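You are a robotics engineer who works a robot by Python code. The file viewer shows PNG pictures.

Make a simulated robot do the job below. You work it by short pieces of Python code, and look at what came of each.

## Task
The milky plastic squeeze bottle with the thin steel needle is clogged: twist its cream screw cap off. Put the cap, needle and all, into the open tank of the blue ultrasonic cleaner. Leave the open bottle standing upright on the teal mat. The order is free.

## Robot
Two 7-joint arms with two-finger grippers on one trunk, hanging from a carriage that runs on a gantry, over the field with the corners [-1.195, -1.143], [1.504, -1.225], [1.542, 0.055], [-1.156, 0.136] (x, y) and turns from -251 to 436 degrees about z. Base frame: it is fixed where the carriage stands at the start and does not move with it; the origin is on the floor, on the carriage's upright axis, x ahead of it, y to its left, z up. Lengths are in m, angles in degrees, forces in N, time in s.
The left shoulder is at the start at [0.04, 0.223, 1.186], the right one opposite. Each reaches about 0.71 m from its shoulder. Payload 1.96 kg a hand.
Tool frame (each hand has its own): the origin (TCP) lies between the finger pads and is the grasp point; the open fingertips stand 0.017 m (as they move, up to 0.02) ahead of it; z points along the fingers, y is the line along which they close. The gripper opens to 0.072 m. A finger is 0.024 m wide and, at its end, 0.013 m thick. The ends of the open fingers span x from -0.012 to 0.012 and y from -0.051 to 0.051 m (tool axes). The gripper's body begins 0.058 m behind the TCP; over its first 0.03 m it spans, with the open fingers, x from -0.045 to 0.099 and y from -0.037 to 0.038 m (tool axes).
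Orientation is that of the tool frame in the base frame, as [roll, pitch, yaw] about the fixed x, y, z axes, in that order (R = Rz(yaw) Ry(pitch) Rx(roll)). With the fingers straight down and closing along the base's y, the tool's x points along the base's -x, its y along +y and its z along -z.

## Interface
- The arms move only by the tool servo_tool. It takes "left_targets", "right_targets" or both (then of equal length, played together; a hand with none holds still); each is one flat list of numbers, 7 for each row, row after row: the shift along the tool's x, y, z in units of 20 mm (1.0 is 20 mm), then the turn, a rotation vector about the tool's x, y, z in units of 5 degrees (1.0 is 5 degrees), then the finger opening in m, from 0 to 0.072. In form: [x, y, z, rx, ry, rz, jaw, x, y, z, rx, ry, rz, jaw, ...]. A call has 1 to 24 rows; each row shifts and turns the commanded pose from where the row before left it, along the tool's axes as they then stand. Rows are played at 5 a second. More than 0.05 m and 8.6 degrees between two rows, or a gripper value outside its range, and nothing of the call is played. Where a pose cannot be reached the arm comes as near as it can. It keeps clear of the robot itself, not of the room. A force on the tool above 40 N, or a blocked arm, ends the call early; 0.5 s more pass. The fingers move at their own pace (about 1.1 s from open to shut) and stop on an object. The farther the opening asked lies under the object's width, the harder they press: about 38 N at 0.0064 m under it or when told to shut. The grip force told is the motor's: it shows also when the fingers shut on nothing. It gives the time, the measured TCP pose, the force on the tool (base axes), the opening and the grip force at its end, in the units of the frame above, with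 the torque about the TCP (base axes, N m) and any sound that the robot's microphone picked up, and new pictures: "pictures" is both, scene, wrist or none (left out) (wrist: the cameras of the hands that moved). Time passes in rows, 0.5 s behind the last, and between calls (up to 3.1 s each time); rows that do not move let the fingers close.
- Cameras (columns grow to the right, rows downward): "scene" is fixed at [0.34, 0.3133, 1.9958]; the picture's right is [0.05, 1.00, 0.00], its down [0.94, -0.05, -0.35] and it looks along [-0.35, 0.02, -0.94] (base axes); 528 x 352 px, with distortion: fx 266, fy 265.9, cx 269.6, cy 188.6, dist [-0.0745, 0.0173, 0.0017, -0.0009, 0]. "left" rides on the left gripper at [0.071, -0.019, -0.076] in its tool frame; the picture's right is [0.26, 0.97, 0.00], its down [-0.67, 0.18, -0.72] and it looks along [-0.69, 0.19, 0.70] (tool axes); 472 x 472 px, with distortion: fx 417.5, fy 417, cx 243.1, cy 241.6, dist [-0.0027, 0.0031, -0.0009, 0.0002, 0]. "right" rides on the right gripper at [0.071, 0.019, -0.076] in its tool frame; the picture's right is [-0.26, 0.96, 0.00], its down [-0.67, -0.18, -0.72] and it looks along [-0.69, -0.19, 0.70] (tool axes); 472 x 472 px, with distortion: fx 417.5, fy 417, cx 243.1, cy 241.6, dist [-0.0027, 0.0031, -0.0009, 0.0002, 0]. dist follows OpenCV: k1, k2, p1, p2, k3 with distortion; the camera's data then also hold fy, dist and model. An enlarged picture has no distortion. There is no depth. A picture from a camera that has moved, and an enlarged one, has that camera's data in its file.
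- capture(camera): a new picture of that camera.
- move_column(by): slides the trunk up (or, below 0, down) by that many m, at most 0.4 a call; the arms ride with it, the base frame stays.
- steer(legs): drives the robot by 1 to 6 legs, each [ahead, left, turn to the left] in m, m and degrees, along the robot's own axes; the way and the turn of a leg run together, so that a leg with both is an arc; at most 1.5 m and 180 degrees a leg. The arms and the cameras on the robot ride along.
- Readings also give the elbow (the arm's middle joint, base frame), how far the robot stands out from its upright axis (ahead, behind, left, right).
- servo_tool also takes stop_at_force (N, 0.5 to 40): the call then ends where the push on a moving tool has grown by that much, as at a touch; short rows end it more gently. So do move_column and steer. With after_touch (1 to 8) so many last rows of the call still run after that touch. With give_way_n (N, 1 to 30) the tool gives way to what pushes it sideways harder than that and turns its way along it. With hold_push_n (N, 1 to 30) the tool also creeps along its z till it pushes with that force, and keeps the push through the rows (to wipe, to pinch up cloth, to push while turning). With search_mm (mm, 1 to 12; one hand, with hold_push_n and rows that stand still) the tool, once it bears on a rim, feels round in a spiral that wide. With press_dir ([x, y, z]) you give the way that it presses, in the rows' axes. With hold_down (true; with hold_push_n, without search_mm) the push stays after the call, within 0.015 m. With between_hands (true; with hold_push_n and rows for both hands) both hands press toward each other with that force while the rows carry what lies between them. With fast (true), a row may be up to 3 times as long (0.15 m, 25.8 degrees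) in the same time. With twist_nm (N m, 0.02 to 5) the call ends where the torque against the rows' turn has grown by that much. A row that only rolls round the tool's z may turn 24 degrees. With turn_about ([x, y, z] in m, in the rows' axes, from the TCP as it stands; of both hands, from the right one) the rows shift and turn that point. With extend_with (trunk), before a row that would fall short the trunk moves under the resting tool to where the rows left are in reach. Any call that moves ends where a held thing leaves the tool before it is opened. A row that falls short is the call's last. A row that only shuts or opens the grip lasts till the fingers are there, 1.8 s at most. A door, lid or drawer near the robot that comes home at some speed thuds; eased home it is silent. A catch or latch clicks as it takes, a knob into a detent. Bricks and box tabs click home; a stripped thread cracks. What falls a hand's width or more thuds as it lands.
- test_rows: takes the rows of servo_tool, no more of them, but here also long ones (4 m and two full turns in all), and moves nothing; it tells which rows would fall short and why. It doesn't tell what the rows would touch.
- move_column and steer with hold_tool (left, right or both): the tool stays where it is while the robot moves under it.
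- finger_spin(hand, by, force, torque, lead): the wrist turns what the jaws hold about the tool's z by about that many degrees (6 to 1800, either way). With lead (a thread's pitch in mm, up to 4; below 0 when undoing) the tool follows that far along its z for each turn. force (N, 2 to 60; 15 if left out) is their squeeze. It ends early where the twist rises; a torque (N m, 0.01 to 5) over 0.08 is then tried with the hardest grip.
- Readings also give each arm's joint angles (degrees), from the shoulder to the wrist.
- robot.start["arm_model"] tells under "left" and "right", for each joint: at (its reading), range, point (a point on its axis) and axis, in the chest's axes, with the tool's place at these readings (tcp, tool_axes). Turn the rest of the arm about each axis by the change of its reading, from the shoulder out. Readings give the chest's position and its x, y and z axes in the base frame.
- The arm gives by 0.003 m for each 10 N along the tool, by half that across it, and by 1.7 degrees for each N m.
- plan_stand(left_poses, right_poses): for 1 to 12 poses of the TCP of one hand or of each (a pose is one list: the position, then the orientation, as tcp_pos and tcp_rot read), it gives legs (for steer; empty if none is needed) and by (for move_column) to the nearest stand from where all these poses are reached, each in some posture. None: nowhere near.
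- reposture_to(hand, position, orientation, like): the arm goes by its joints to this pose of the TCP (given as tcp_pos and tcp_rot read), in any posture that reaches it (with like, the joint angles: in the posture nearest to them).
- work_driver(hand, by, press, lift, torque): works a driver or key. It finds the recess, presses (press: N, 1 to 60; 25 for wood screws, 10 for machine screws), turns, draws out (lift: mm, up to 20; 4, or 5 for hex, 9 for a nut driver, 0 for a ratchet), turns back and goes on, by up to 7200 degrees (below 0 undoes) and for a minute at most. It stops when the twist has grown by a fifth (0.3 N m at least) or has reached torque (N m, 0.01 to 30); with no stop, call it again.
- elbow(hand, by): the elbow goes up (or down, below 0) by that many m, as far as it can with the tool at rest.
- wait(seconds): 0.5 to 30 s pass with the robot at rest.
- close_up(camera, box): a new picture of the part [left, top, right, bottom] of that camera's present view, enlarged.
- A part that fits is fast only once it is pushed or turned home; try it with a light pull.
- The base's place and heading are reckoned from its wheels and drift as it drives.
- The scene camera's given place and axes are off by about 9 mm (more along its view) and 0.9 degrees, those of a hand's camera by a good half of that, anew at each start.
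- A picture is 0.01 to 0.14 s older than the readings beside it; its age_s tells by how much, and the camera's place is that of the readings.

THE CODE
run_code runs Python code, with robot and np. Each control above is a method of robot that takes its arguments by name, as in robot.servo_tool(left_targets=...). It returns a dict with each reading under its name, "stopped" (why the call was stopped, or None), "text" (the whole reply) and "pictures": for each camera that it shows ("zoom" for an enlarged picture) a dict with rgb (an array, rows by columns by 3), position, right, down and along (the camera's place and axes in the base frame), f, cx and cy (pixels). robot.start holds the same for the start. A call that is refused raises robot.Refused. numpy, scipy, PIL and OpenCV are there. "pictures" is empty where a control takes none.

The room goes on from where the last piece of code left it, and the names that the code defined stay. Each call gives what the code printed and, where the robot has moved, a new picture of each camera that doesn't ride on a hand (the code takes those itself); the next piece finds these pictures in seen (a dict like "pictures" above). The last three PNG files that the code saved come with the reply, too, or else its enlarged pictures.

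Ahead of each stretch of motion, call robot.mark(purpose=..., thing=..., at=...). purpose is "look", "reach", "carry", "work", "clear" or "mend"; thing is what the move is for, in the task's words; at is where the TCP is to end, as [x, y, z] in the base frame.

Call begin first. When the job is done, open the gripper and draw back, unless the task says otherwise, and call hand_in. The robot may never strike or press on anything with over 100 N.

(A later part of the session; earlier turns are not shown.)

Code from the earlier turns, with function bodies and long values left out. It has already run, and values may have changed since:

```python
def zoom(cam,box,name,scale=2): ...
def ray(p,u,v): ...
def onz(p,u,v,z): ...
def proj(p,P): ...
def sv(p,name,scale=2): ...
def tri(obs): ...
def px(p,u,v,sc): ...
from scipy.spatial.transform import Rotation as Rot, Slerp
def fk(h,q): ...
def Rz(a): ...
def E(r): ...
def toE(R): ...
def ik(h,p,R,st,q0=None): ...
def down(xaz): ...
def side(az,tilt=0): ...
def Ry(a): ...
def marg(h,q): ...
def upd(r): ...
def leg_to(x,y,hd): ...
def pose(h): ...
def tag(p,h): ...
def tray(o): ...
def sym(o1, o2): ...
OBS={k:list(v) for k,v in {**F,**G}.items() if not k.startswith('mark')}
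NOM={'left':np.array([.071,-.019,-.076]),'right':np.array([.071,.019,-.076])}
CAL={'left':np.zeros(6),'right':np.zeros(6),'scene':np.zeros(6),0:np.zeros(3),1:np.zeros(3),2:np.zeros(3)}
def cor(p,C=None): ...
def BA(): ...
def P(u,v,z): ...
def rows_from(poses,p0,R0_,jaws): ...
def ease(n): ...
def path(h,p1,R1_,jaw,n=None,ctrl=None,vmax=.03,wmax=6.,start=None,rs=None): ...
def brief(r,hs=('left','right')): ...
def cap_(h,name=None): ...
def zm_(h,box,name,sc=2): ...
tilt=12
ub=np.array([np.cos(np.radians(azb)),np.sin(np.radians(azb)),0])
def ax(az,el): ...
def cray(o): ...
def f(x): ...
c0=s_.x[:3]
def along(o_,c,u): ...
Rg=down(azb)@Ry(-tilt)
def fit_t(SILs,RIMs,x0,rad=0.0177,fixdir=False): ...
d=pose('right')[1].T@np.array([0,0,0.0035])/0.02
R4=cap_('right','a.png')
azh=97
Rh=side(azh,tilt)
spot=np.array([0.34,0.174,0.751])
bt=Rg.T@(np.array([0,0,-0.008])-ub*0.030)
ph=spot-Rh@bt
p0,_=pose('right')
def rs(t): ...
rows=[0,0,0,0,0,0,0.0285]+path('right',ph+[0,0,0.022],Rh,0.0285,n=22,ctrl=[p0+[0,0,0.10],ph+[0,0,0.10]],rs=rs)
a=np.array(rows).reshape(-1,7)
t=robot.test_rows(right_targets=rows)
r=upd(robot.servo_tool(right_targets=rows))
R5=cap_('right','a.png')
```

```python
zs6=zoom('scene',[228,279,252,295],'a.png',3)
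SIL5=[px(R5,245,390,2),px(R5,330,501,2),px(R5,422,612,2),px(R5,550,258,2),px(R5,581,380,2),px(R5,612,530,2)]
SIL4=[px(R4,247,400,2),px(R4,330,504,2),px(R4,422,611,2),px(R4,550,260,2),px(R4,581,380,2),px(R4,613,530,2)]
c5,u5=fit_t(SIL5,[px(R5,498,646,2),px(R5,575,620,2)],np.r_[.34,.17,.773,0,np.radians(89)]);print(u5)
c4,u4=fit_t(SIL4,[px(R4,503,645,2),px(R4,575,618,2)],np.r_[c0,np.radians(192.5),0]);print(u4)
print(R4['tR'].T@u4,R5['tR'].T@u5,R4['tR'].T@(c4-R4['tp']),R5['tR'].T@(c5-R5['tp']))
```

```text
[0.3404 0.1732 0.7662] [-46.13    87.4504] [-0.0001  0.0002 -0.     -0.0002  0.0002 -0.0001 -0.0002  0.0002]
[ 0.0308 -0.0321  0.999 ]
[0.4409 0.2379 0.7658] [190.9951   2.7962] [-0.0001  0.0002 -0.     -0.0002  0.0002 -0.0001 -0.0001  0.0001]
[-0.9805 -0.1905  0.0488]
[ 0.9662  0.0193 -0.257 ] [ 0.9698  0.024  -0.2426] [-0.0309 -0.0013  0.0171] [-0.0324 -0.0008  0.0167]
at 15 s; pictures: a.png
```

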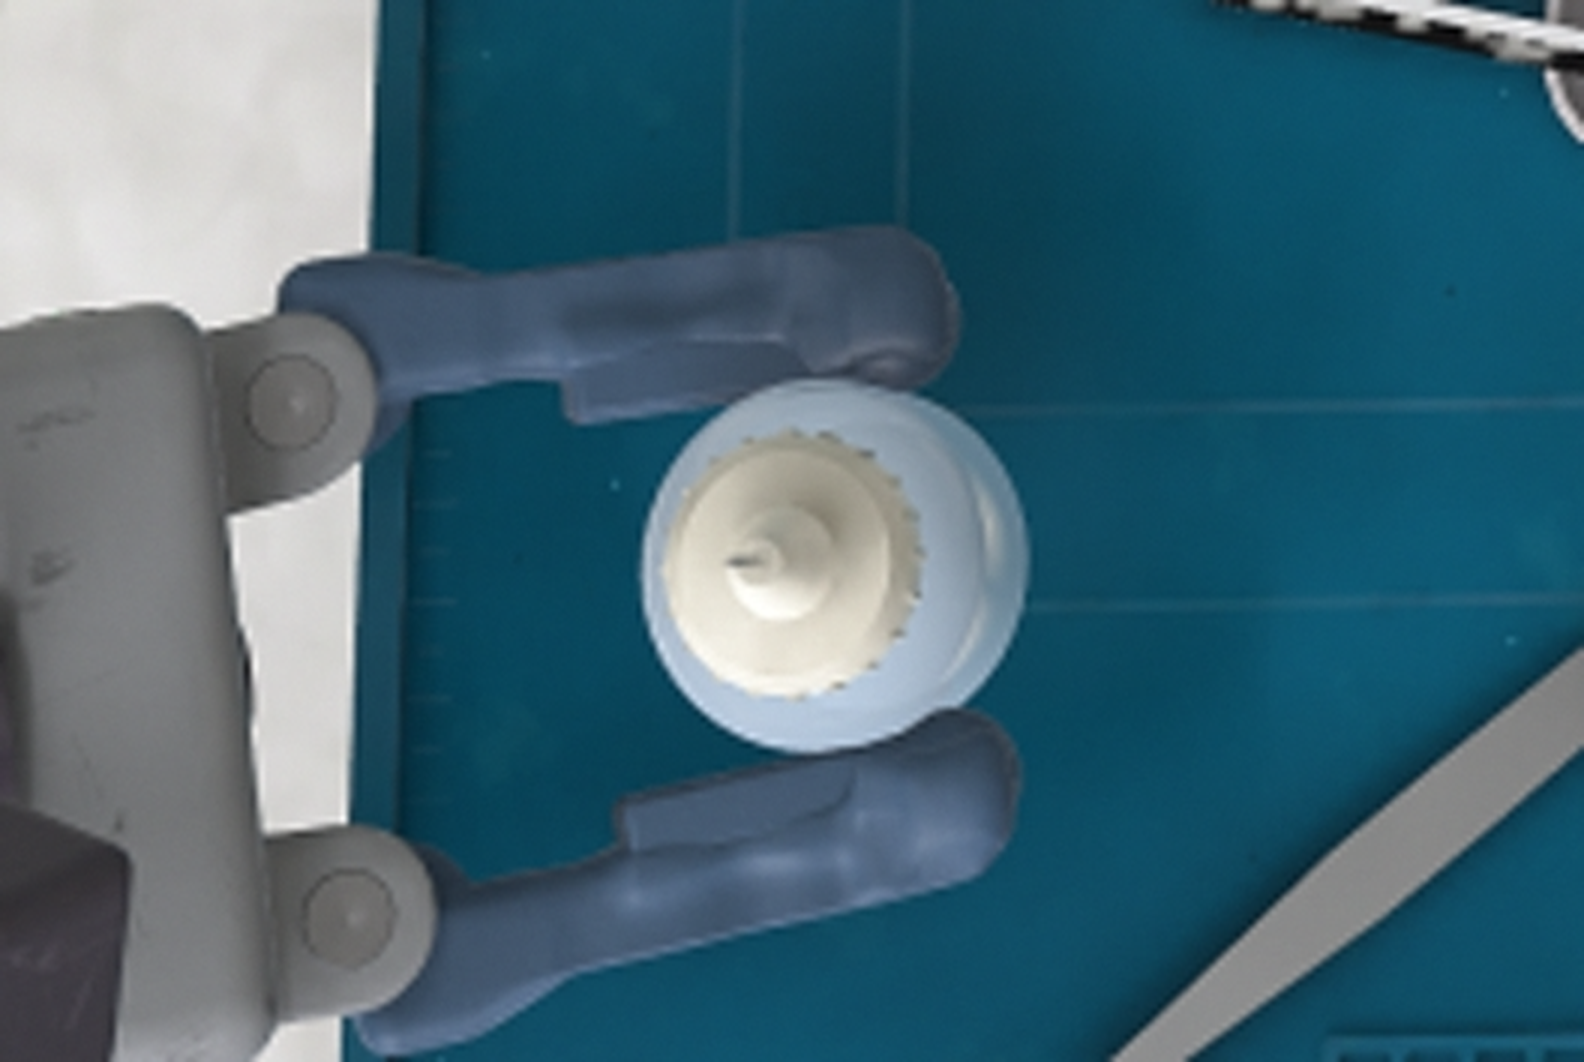

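```python
zb5=0.7715
A_=[onz(*px(cor(zs6),u,v,3),zb5+h) for u,v,h in((856,557,0.002),(816,565,0.055),(781,562,0.089),(729,564,0.146))]
for a in A_: print(a)
ulean=A_[3]-A_[0];ulean/=np.linalg.norm(ulean);print(ulean,np.degrees(ulean[:2]),np.degrees((A_[3]-A_[2])/0.057))
p,R=pose('right')
for sg,(u,v) in((-1,(290,401)),(1,(348,918))):
    q=p+R@np.array([.0091,sg*.0257,-.0465]);print(q,onz(*px(cor(zs6),u,v,3),q[2]))
print('edge',onz(*px(cor(zs6),357,600,3),0.75))
```

```text
[0.3412 0.1689 0.7735]
[0.3415 0.1709 0.8265]
[0.3409 0.1714 0.8605]
[0.3406 0.1734 0.9175]
[-0.0037  0.0308  0.9995] [-0.2129  1.7624] [-0.2946  1.9713 57.2958]
[0.3225 0.1173 0.82  ] [0.3232 0.1161 0.82  ]
[0.3735 0.1238 0.8199] [0.3729 0.1223 0.8199]
edge [0.3431 0.1121 0.75  ]
at 15 s; pictures: none, as the robot has not moved
```

```python
p,R=pose('right')
Rn=Rot.from_rotvec(np.cross(ulean,[0,0,1])).as_matrix()@R
rv=Rot.from_matrix(R.T@Rn).as_rotvec()
ps=[(p+np.array([0,0.003,-0.014])*k/3,R@Rot.from_rotvec(rv*k/3).as_matrix()) for k in(1,2,3)]
ps+=[(ps[2][0]+[0,0,-0.0015*k],Rn) for k in range(1,10)]
rows=rows_from(ps,p,R,[0.0285]*len(ps))
print(robot.test_rows(right_targets=rows)['text'])
r=upd(robot.servo_tool(right_targets=rows,stop_at_force=3));brief(r,('right',))
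R6=cap_('right','a.png')
zs7=zoom('scene',[228,279,252,295],'b.png',3)
```

```text
every row is in reach
stopped: stopped in row 8 (right hand): the force on the tool changed by as much as was asked; the commanded pose now lies on the row's line, as far along as the tool got clock 17.1
right_tcp_pos: [0.3413, 0.1711, 0.7837]
right_tcp_rot: [-177.9, -79.9, 95.2]
right_contact_force: [0.3, -0.1, 1.1]
right_wrist_torque: [0.02, 0.07, 0.02]
right_grip_width: 0.0322
right_grip_force: 15.9
right_joint angles: [12.5, 12.7, 76.5, 77.5, -73.1, 12.9, 29.9]
right_elbow: [0.5469, -0.0892, 0.9314]
right joints allow a turn about the tool's z of: [180.0, -210.0]
robot x, y, heading: [0.2775, -0.1086, 75.6]
chest position: [0.28, -0.1131, 1.1877]
stopped in row 8 (right hand): the force on the tool changed by as much as was asked; the commanded pose now lies on the row's line, as far along as the tool got
at 17 s; pictures: scene, a.png, b.png
```

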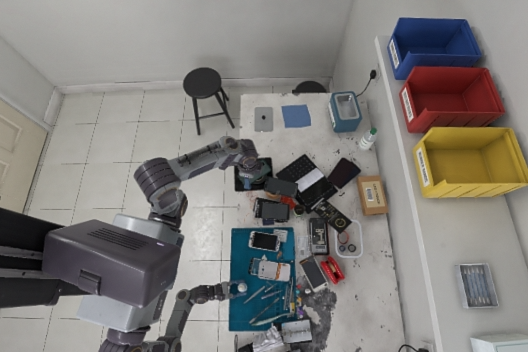

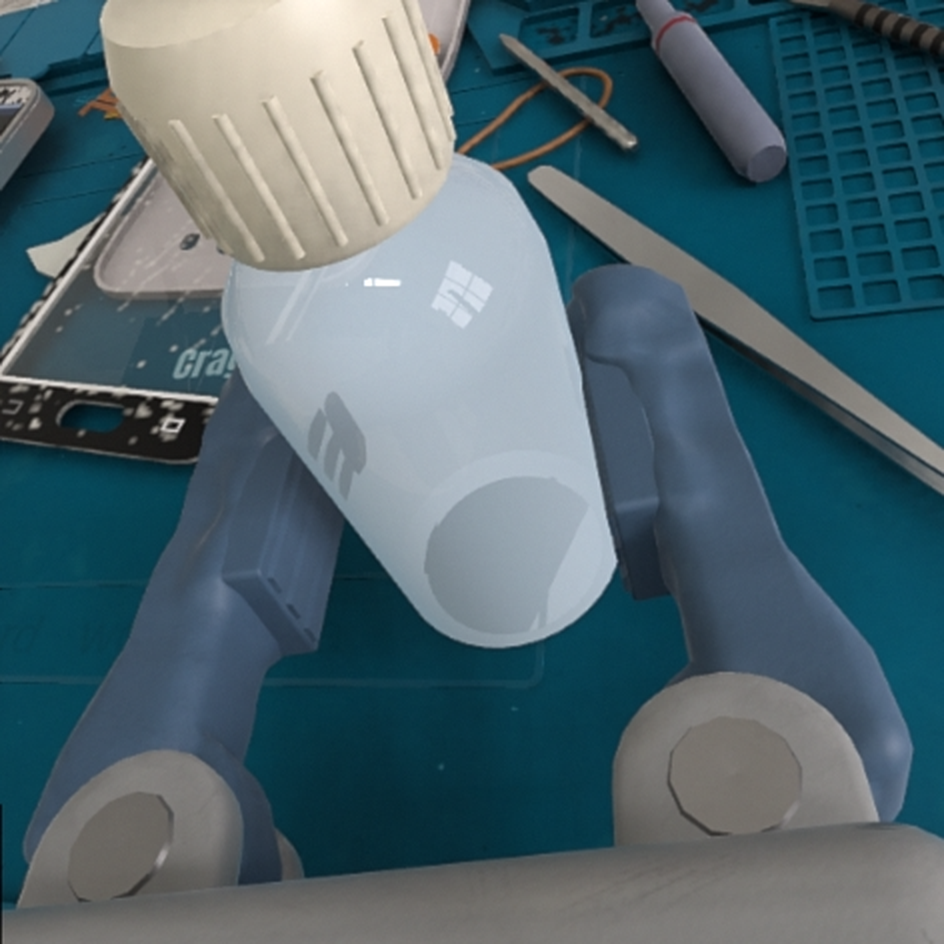

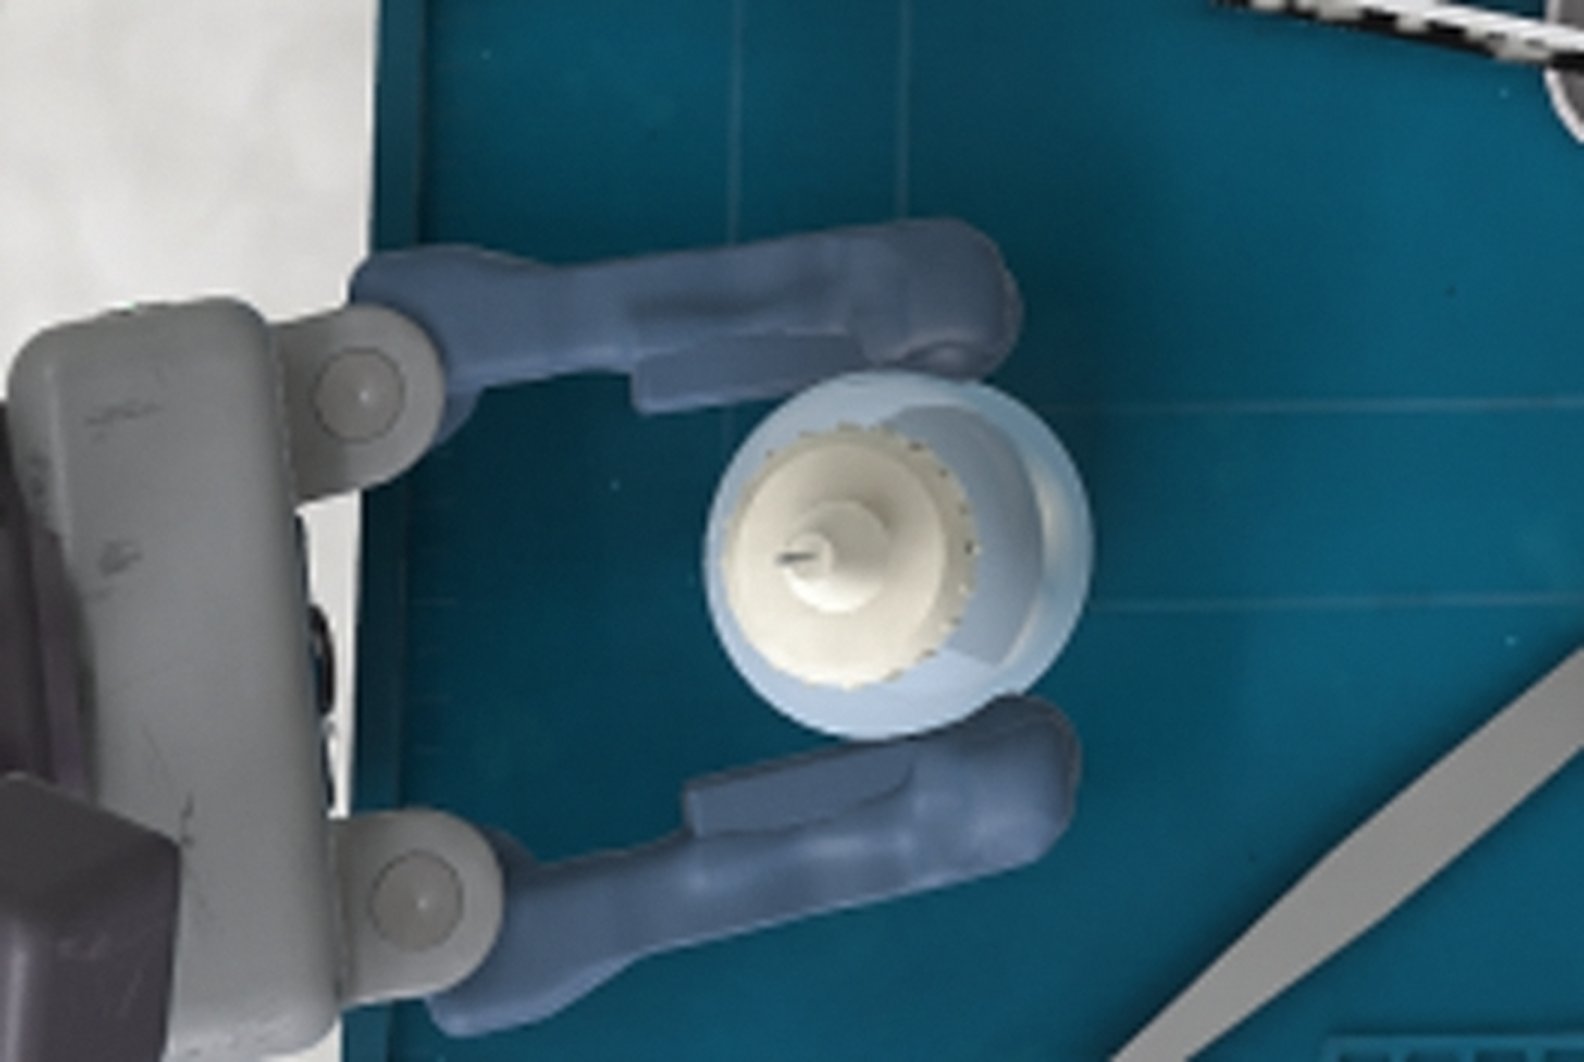

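```python
zmat=0.751
A_=[onz(*px(cor(zs7),u,v,3),zmat+h) for u,v,h in((924,549,0.002),(877,556,0.055),(836,555,0.089),(779,559,0.146))]
for a in A_: print(a)
ulean=A_[3]-A_[0];ulean/=np.linalg.norm(ulean);print(np.degrees(ulean[:2]))
capc=A_[2].copy();capc[2]=zmat+0.0915
RL=down(165)
preL=capc+[0,0,0.088]
p0,_=pose('left')
rowsL=path('left',preL,RL,0.042,n=18,ctrl=[[preL[0]-0.04,preL[1],1.10]])
rowsR=[0,0,0,0,0,0,0.0255]*18
print(robot.test_rows(left_targets=rowsL)['text'])
print(robot.test_rows(left_targets=rowsL+[0,0,4.3,0,0,0,0.042,0,0,0,0,0,-18,0.03,0,0,0,0,0,36,0.03])['text'])
```

```text
[0.3408 0.174  0.753 ]
[0.3411 0.1748 0.806 ]
[0.3406 0.1745 0.84  ]
[0.3405 0.1756 0.897 ]
[-0.1165  0.6487]
left hand would fall short: row 3, 4, 5, 6, 7, 8 (row 3: the arm would meet the robot's body; short by 0.004 m and 1.0 degrees; another posture of the arm reaches the last pose; with extend_with the robot looks for a place from which the rows are in reach)
left hand would fall short: row 3, 4, 5, 6, 7, 8, 9, 10, 11, 12, 13, 14, 15, 16, 17, 18, 19, 20, 21 (row 3: the arm would meet the robot's body; short by 0.004 m and 1.0 degrees; another posture of the arm reaches the last pose; with extend_with the robot looks for a place from which the rows are in reach)
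at 17 s; pictures: scene
```

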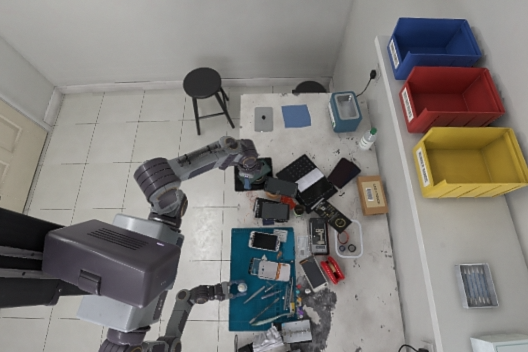

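```python
tail=[0,0,4.3,0,0,0,0.042,0,0,0,0,0,-18,0.03]
for name,ctrl in dict(a=[[0.0,0.30,1.0],[0.3,0.2,0.98]],b=[[0.1,0.36,1.1],[0.33,0.22,1.02]],c=[[0.0,0.25,0.97],[0.3,0.18,0.98]],d=[[0.28,0.2,1.0]]).items():
    rr=path('left',preL,RL,0.042,n=20,ctrl=ctrl)
    print(name,robot.test_rows(left_targets=rr+tail)['text'])
st=(0.2795,-0.1125,75.4,1.186)
for pp in(preL+[0,0,.1],preL,capc):
    q,e,pts=ik('left',pp,RL,st,[110,-10,50,110,42,-5,-55]);print(q.round(),e,pts[3])
```

```text
a every row is in reach
b every row is in reach
c every row is in reach
d every row is in reach
[133.   3.  66. 114.  53. -31. -68.] 5.995777699427836e-05 [0.1373 0.1724 1.3551]
[116.  -2.  59. 111.  52. -14. -70.] 7.621002572100077e-05 [0.167  0.2058 1.2867]
[ 99.  -5.  54. 101.  52.  -2. -77.] 0.00010291944933428088 [0.1817 0.2203 1.208 ]
at 17 s; pictures: scene
```

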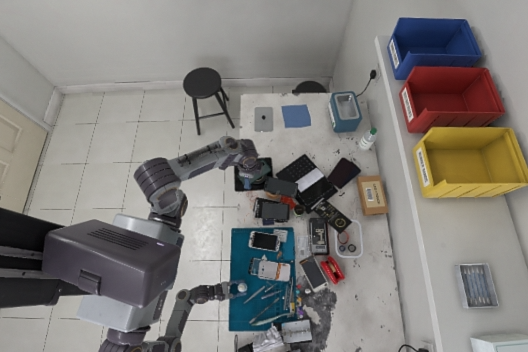

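```python
rowsL=path('left',preL,RL,0.042,n=20,ctrl=[[0.08,0.25,1.03],[0.32,0.18,0.99]])
rowsR=[0,0,0,0,0,0,0.0255]*20
t=robot.test_rows(left_targets=rowsL,right_targets=rowsR)['text'];print(t)
if t.startswith('every'):
    robot.mark(purpose='reach',thing='cream screw cap',at=[float(v) for v in capc])
    r=upd(robot.servo_tool(left_targets=rowsL,right_targets=rowsR));brief(r);print(preL)
    L7=cap_('left','a.png');R7=cap_('right','b.png')
```

```text
every row is in reach
stopped: None clock 21.6
left_tcp_pos: [0.3402, 0.1752, 0.929]
left_tcp_rot: [-179.7, 0.0, 165.0]
left_contact_force: [-0.6, 0.2, -0.5]
left_wrist_torque: [-0.01, -0.03, -0.02]
left_grip_width: 0.042
left_grip_force: 0.0
left_joint angles: [130.8, -13.7, 42.4, 112.9, 24.7, -19.3, -60.4]
left_elbow: [0.2009, 0.158, 1.3368]
right_tcp_pos: [0.3414, 0.1711, 0.7837]
right_tcp_rot: [-177.9, -79.9, 95.2]
right_contact_force: [0.0, 0.4, -0.5]
right_wrist_torque: [0.04, 0.01, -0.02]
right_grip_width: 0.0322
right_grip_force: 29.3
right_joint angles: [12.5, 12.7, 76.5, 77.5, -73.1, 12.9, 29.9]
right_elbow: [0.5469, -0.0892, 0.9314]
left joints allow a turn about the tool's z of: [60.0, -250.0]
right joints allow a turn about the tool's z of: [180.0, -210.0]
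robot x, y, heading: [0.2775, -0.1086, 75.6]
chest position: [0.28, -0.1131, 1.1875]
[0.3406 0.1745 0.9305]
at 22 s; pictures: scene, a.png, b.png
```

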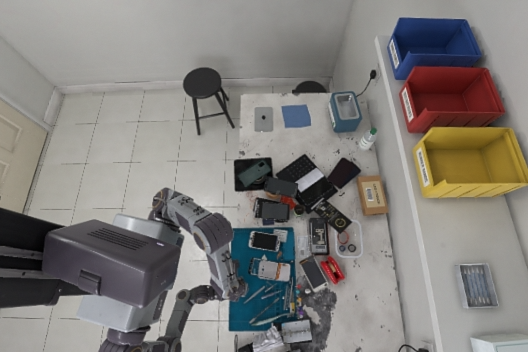

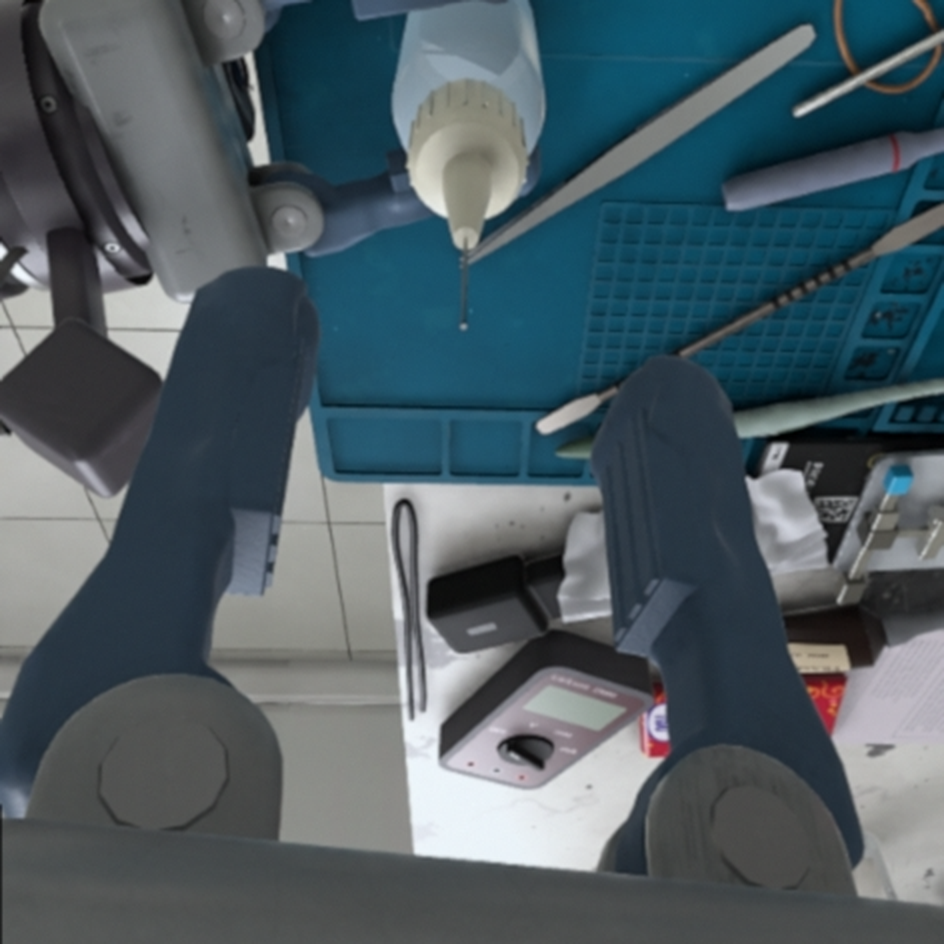

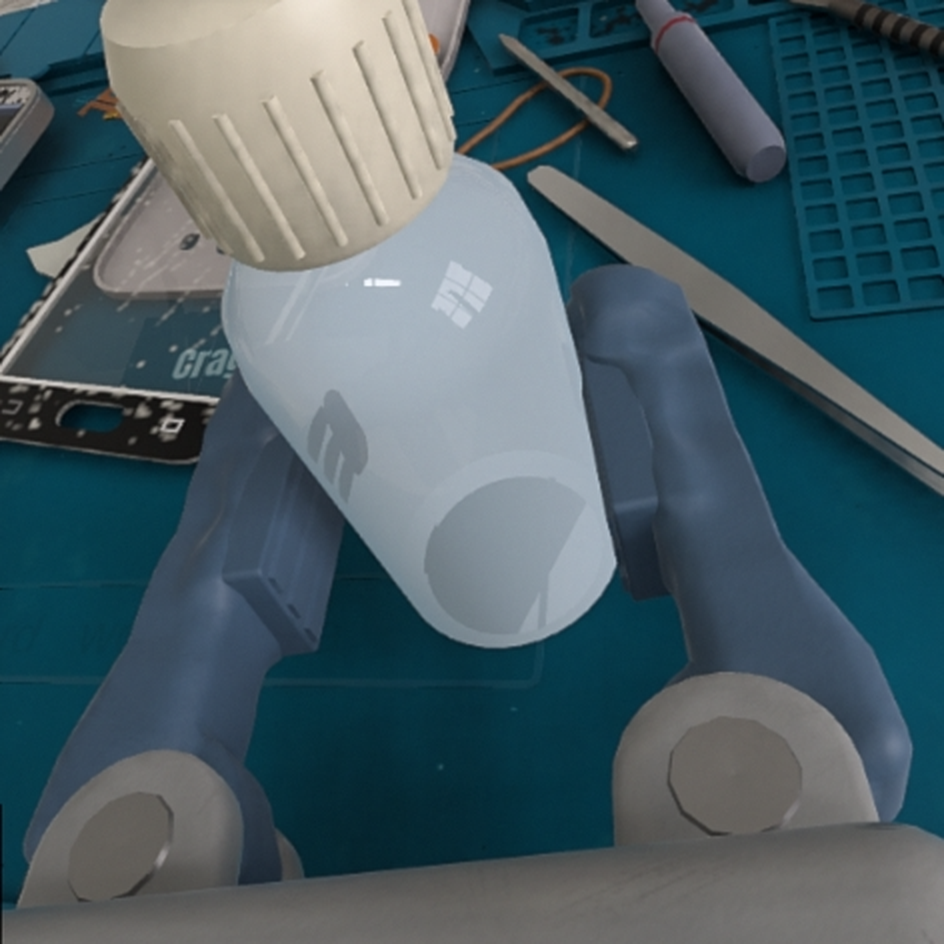

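```python
zl7=zm_('left',[100,0,300,200],'a.png',3)
OBS['w1'].append(px(L7,457,309,2)) if False else None
OBS['w2'].append(px(L7,336,326,2));OBS['tb'].append(px(L7,556,452,2));OBS['spud'].append(px(L7,540,430,2));OBS['rod'].append(px(L7,797,112,2));OBS['tspot'].append(px(L7,568,496,2))
OBS['ntip']=[px(L7,464,326.5,2),px(zs7,779,559,3)]
OBS['pivA']=[px(L7,225,14,2),px(zs7,358,394,3)]
OBS['pivB']=[px(L7,288,221,2),px(zs7,417,900,3)]
PT=BA()
p,R=pose('right');print([p+R@np.array([.0091,sg*.0257,-.0465]) for sg in(-1,1)])
for (u,v,h) in((464,326.5,.146),(466,238,.1177),(467,168,.089)):
    print(onz(*px(cor(L7),u,v,2),zmat+h))
print(L7['tR'].T@(L7['position']-L7['tp']))
```

```text
cost 17.019419293989447 288
left [ 0.0048  0.0013 -0.0017 -0.0051  0.0045  0.0038]
right [ 0.0002  0.0043 -0.0004 -0.0015  0.0099 -0.0026]
scene [-0.0038 -0.0064  0.0165 -0.012  -0.0018  0.0018]
0 [-0.0015  0.0026 -0.0038]
1 [0. 0. 0.]
2 [-0.  0.  0.]
[[ 0.0079  0.0296 -0.018 ]
 [-0.0078  0.0296 -0.0181]
 [ 0.0081  0.038   0.0107]
 [ 0.0092  0.0258 -0.0479]]
speck [0.4479 0.1855 0.75  ] [0.0011 0.0006 0.002 ]
tb [0.4958 0.2058 0.7584] [0.0011 0.0005 0.002 ]
spud [0.4869 0.1993 0.7546] [0.0011 0.0005 0.002 ]
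sdtip [0.3575 0.3501 0.7569] [0.0011 0.0007 0.0026]
ball [0.3914 0.3513 0.7526] [0.0012 0.0007 0.0026]
rod [0.3625 0.2706 0.7528] [0.0009 0.0005 0.0024]
spud2 [0.392  0.3309 0.7529] [0.0011 0.0006 0.0026]
speck2 [0.4501 0.3511 0.7504] [0.0013 0.0007 0.0025]
w1 [0.4331 0.1723 0.75  ] [0.001  0.0006 0.0021]
w2 [0.4402 0.1224 0.7499] [0.001  0.0006 0.0021]
w3 [0.4524 0.3303 0.7511] [0.0012 0.0006 0.0021]
w4 [0.3751 0.3341 0.7504] [0.0011 0.0007 0.0026]
cyan [0.3674 0.4057 0.8668] [0.0011 0.0008 0.0024]
purp [0.4446 0.4112 0.8927] [0.0013 0.0007 0.0022]
dot [0.4442 0.3895 0.751 ] [0.0013 0.0007 0.0025]
qual [0.0784 0.6333 0.8033] [0.0014 0.0023 0.0027]
cardc [0.1312 0.6236 0.8119] [0.0015 0.0021 0.0026]
tspot [0.5322 0.2137 0.7486] [0.0013 0.0007 0.0021]
tspot2 [0.5498 0.1893 0.7487] [0.0015 0.0008 0.0021]
ntip [0.3402 0.174  0.8939] [0.0011 0.0006 0.0029]
pivA [0.3221 0.1185 0.7974] [0.0011 0.0011 0.0046]
pivB [0.3717 0.1249 0.7996] [0.0012 0.0008 0.0033]
[array([0.3216, 0.124 , 0.801 ]), array([0.3726, 0.1305, 0.8006])]
[0.3381 0.1739 0.897 ]
[0.3386 0.1738 0.8687]
[0.3387 0.1736 0.84  ]
[ 0.0713 -0.021  -0.0756]
at 22 s; pictures: a.png
```

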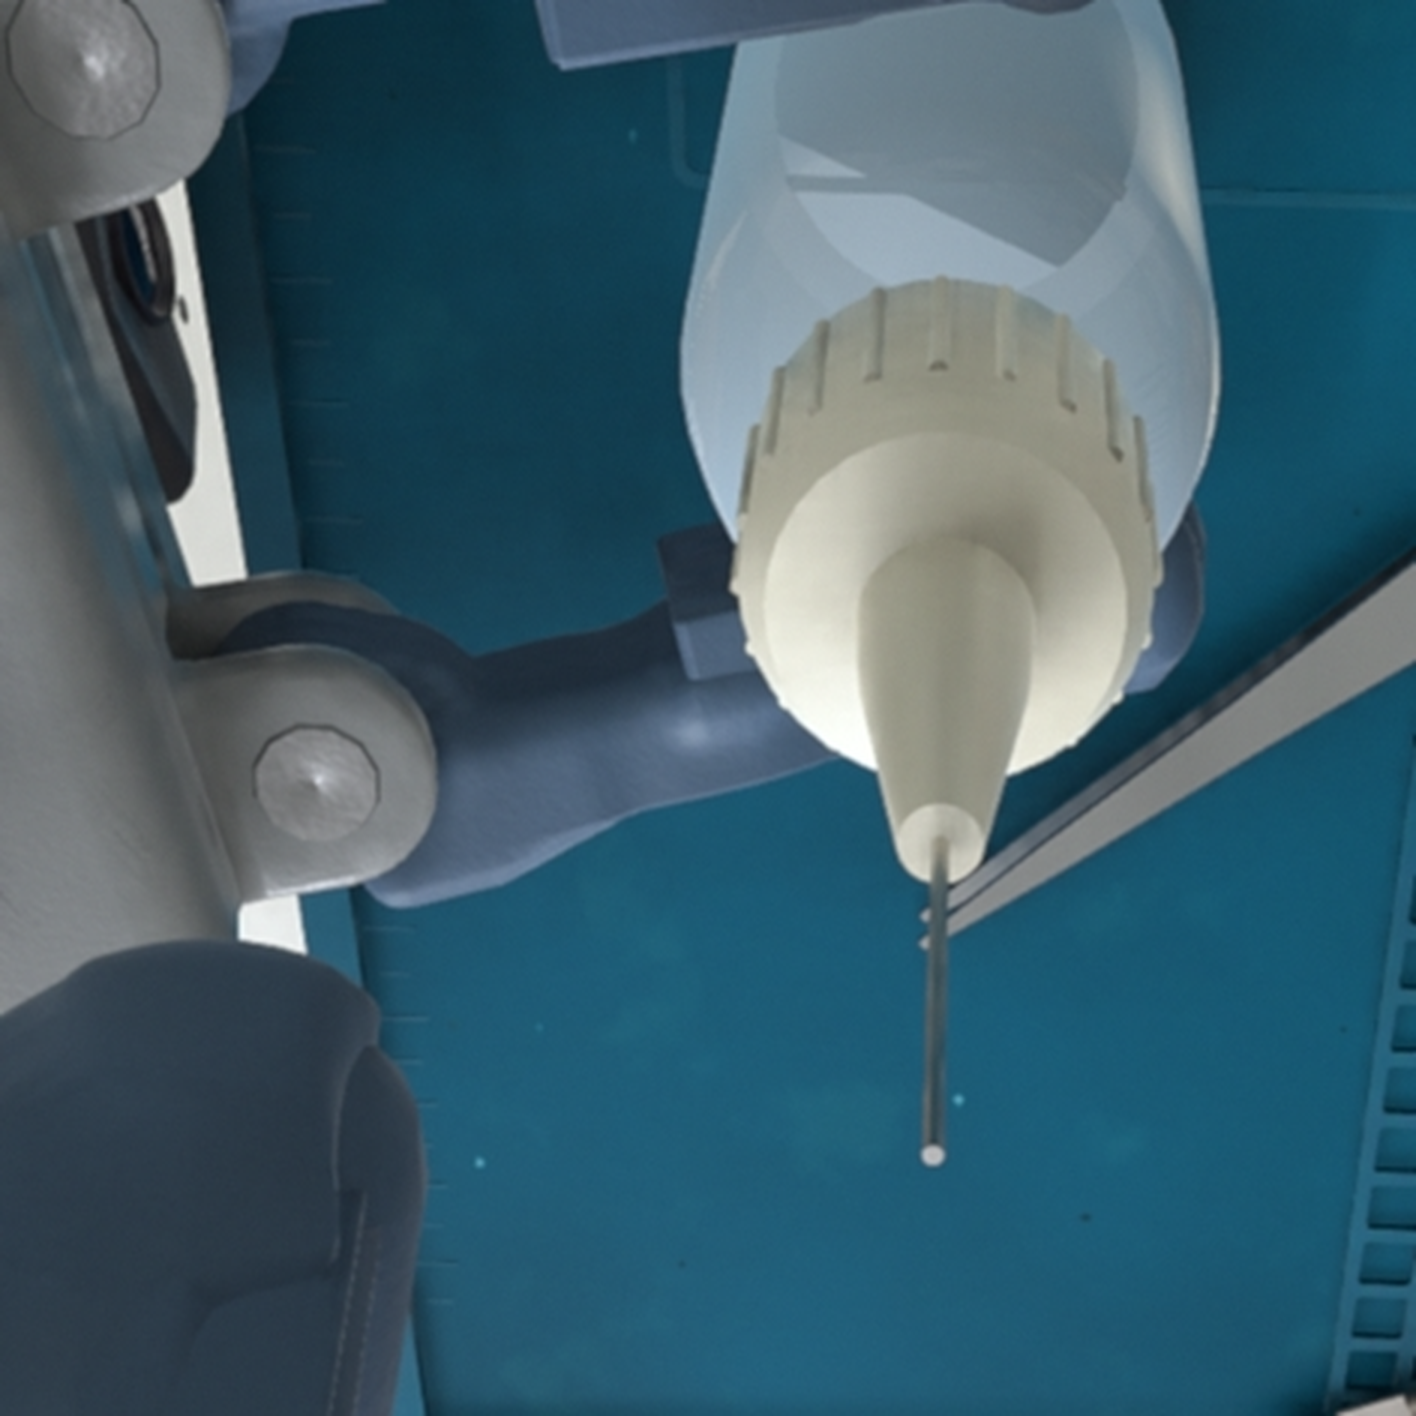

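```python
def tcam(p):
    h=p['hand'];q=dict(p);M=Rot.from_rotvec(CAL[h][3:]).as_matrix()@p['tR'].T
    q['position']=NOM[h]+CAL[h][:3]
    for k in('right','down','along'): q[k]=M@p[k]
    return q
zt_=0.930
for (u,v,h) in((932,1156,.1455),(939,843,.1177),(946,612,.0885)):
    print(onz(*px(tcam(zl7),u,v,3),zt_-0.750-h))
off=onz(*px(tcam(zl7),939,843,3),zt_-0.750-.1177)
p,R=pose('left')
tgt=p+R@np.array([off[0],off[1],0]);tgt[2]=0.8425
rows=path('left',tgt,R,0.042,n=8)
t=robot.test_rows(left_targets=rows)['text'];print(t,tgt)
if t.startswith('every'):
    r=upd(robot.servo_tool(left_targets=rows));brief(r)
    L8=cap_('left','a.png');R8=cap_('right','b.png')
```

```text
[-0.0004 -0.0003  0.0345]
[-0.0003 -0.0003  0.0623]
[-0.0014  0.0001  0.0915]
every row is in reach [0.3404 0.1748 0.8425]
stopped: None clock 23.7
left_tcp_pos: [0.3416, 0.1736, 0.8427]
left_tcp_rot: [-179.8, 0.0, 165.1]
left_contact_force: [0.3, -0.4, 0.0]
left_wrist_torque: [0.03, -0.01, -0.01]
left_grip_width: 0.042
left_grip_force: 0.1
left_joint angles: [109.3, -14.3, 40.6, 102.9, 33.9, -8.2, -67.7]
left_elbow: [0.2149, 0.1945, 1.2497]
right_tcp_pos: [0.3413, 0.171, 0.7837]
right_tcp_rot: [-177.9, -79.9, 95.2]
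right_contact_force: [0.4, 0.7, 0.3]
right_wrist_torque: [0.0, 0.01, 0.01]
right_grip_width: 0.0322
right_grip_force: 29.2
right_joint angles: [12.5, 12.7, 76.5, 77.7, -73.1, 13.0, 29.8]
right_elbow: [0.5469, -0.0892, 0.9314]
left joints allow a turn about the tool's z of: [110.0, -260.0]
robot x, y, heading: [0.2775, -0.1086, 75.6]
chest position: [0.28, -0.1131, 1.1871]
at 24 s; pictures: scene, a.png, b.png
```

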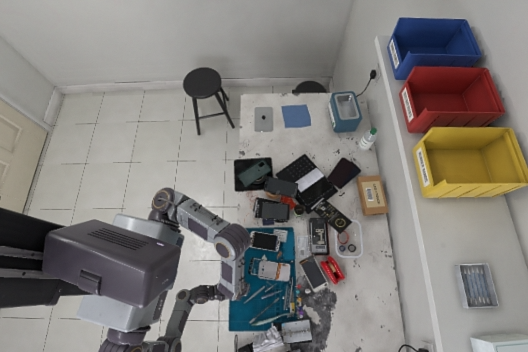

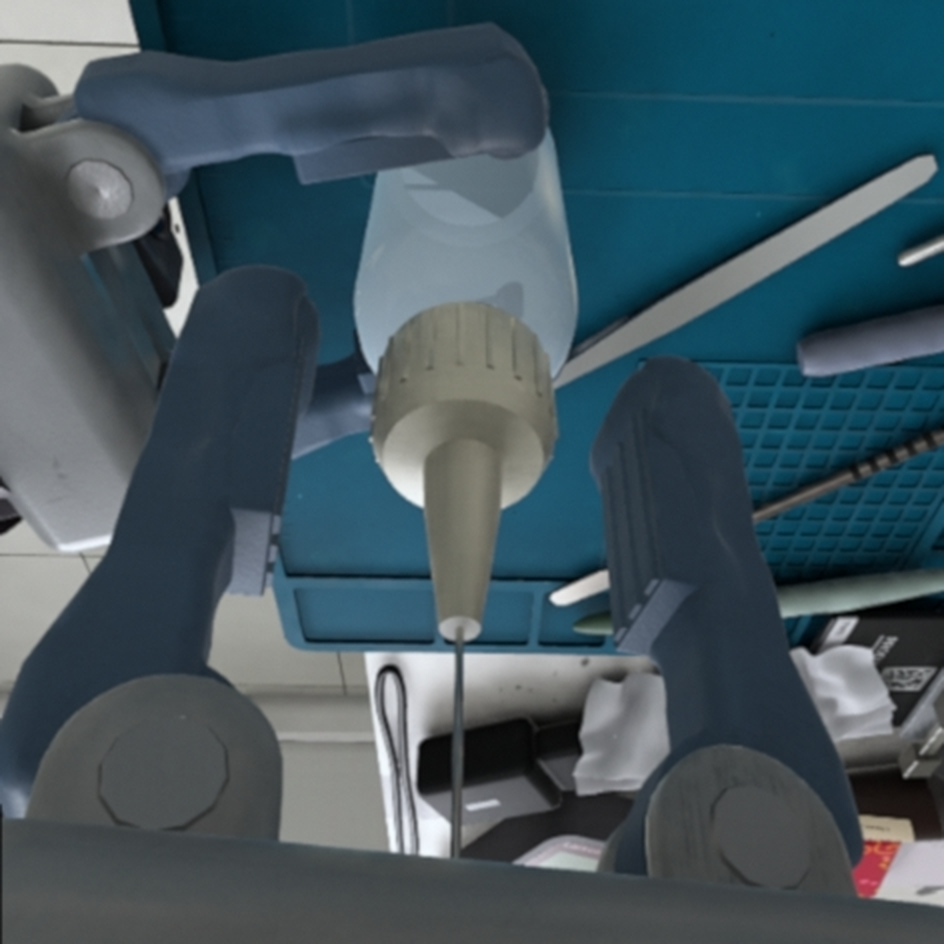

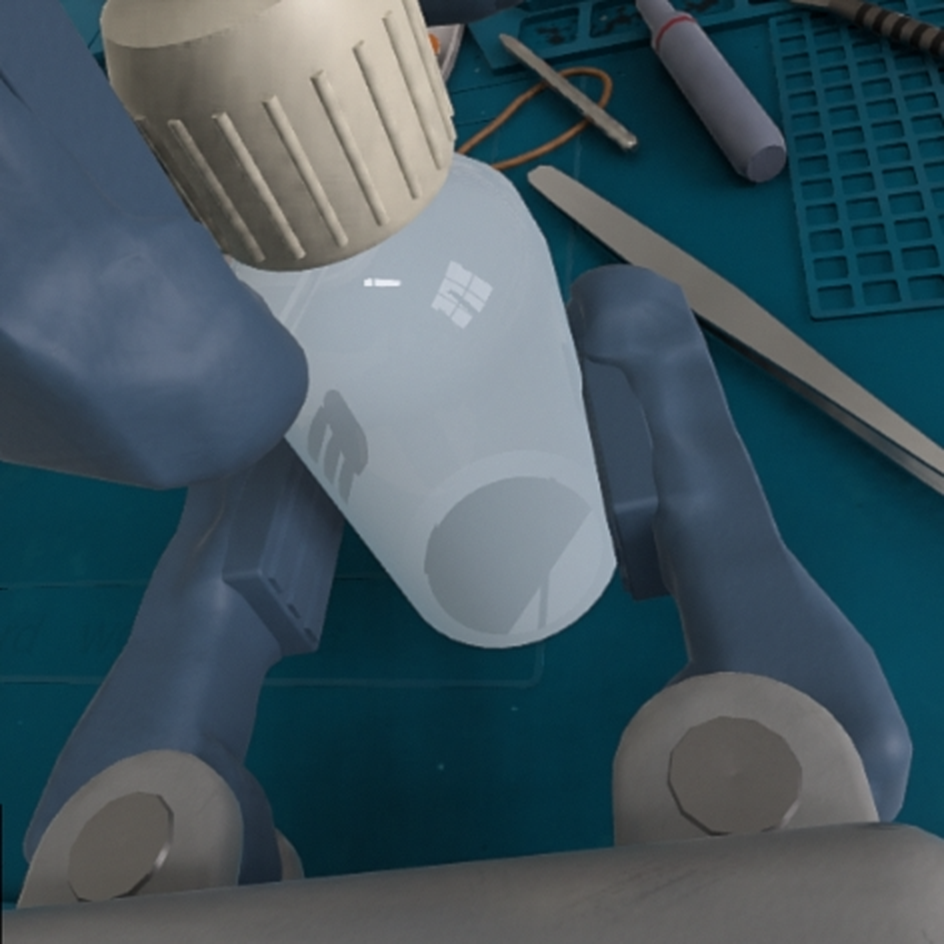

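```python
zl8=zm_('left',[130,130,340,340],'a.png',3)
T8=tcam(L8);T7=tcam(zl7);T7['position']=T7['position']-np.array([off[0],off[1],0.0865])
print('cone',tri([px(T7,939,843,3),px(T8,460,629,2)]))
print('captop',tri([px(T7,946,612,3),px(T8,463,457,2)]))
for zz in(0,0.002,0.004,0.006):
    a=onz(*px(T8,463,457,2),zz);print(zz,a,onz(*px(T8,460,629,2),zz-0.028),np.linalg.norm(onz(*px(T8,371,420,2),zz+.007)-onz(*px(T8,557,420,2),zz+.007)))
```

```text
cone (array([-0.0001, -0.0001, -0.0241]), [0.0001, 0.0001])
captop (array([-0.0012,  0.0002,  0.0049]), [0.0002, 0.0002])
0 [ 0.0033 -0.001   0.    ] [ 0.0055 -0.0015 -0.028 ] 0.024990813281908154
0.002 [ 0.0015 -0.0006  0.002 ] [ 0.0026 -0.0008 -0.026 ] 0.025581115215357355
0.004 [-0.0004 -0.0002  0.004 ] [-0.0002 -0.0002 -0.024 ] 0.026171417148806563
0.006 [-0.0023  0.0003  0.006 ] [-0.003   0.0005 -0.022 ] 0.02676171908225577
at 24 s; pictures: a.png
```

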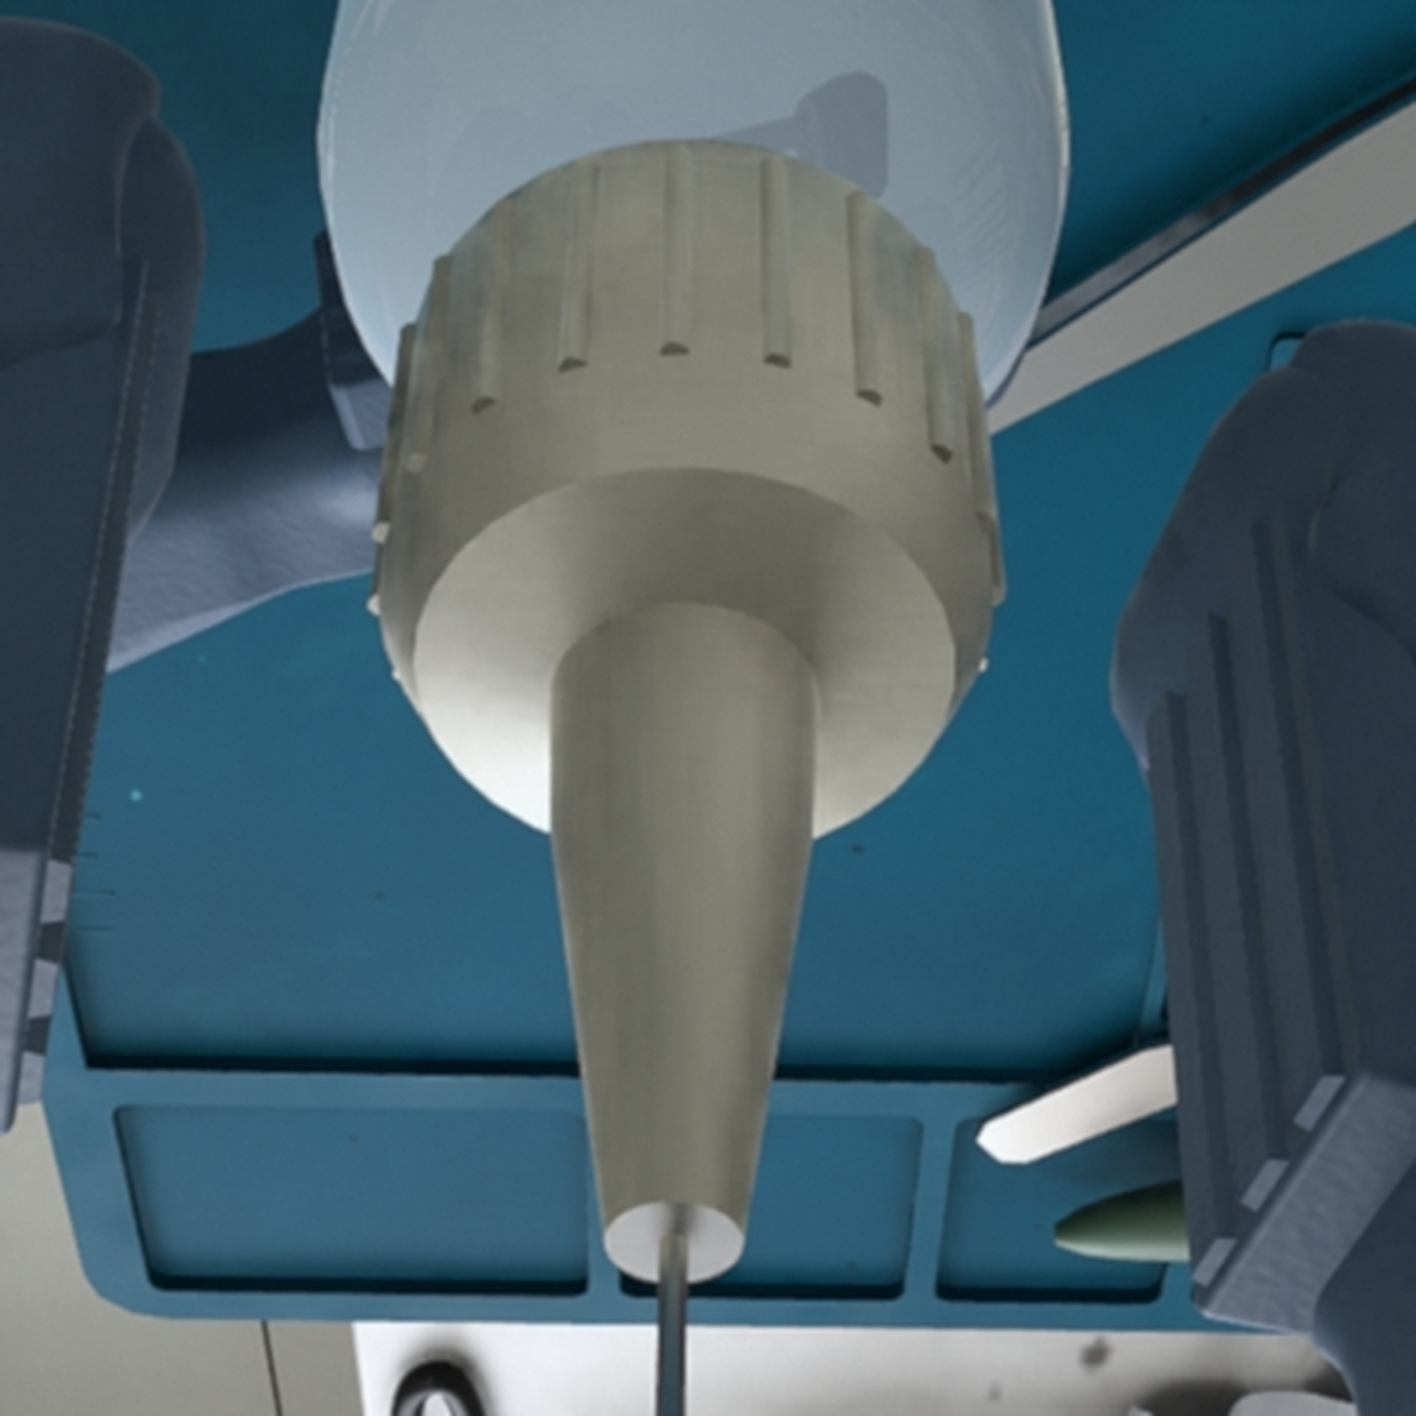

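```python
robot.mark(purpose='work',thing='cream screw cap',at=[0.3405,0.1745,0.847])
r=upd(robot.finger_spin(hand='left',by=-900,force=20,torque=0.8,lead=-3));brief(r)
L9=cap_('left','a.png');R9=cap_('right','b.png')
```

```text
stopped: it has come off its thread and is still held clock 45.2
left_tcp_pos: [0.3391, 0.1741, 0.8523]
left_tcp_rot: [179.5, 0.3, 44.8]
left_contact_force: [0.8, 0.5, 0.0]
left_wrist_torque: [0.0, -0.03, 0.01]
left_grip_width: 0.0243
left_grip_force: 38.0
left_joint angles: [91.9, 1.0, 64.8, 100.6, 64.4, 2.2, 157.9]
left_elbow: [0.1594, 0.2295, 1.1838]
right_tcp_pos: [0.3414, 0.1709, 0.7839]
right_tcp_rot: [-179.6, -79.7, 96.7]
right_contact_force: [-0.7, 0.5, 0.7]
right_wrist_torque: [0.02, 0.0, 0.0]
right_grip_width: 0.032
right_grip_force: 29.4
right_joint angles: [12.6, 12.8, 76.4, 77.9, -73.2, 13.2, 29.3]
right_elbow: [0.5469, -0.0892, 0.9314]
robot x, y, heading: [0.2775, -0.1086, 75.6]
chest position: [0.2778, -0.112, 1.1855]
fingers rolled: -600.0
strokes: 4
stopped: it has come off its thread and is still held
at 45 s; pictures: scene, a.png, b.png
```

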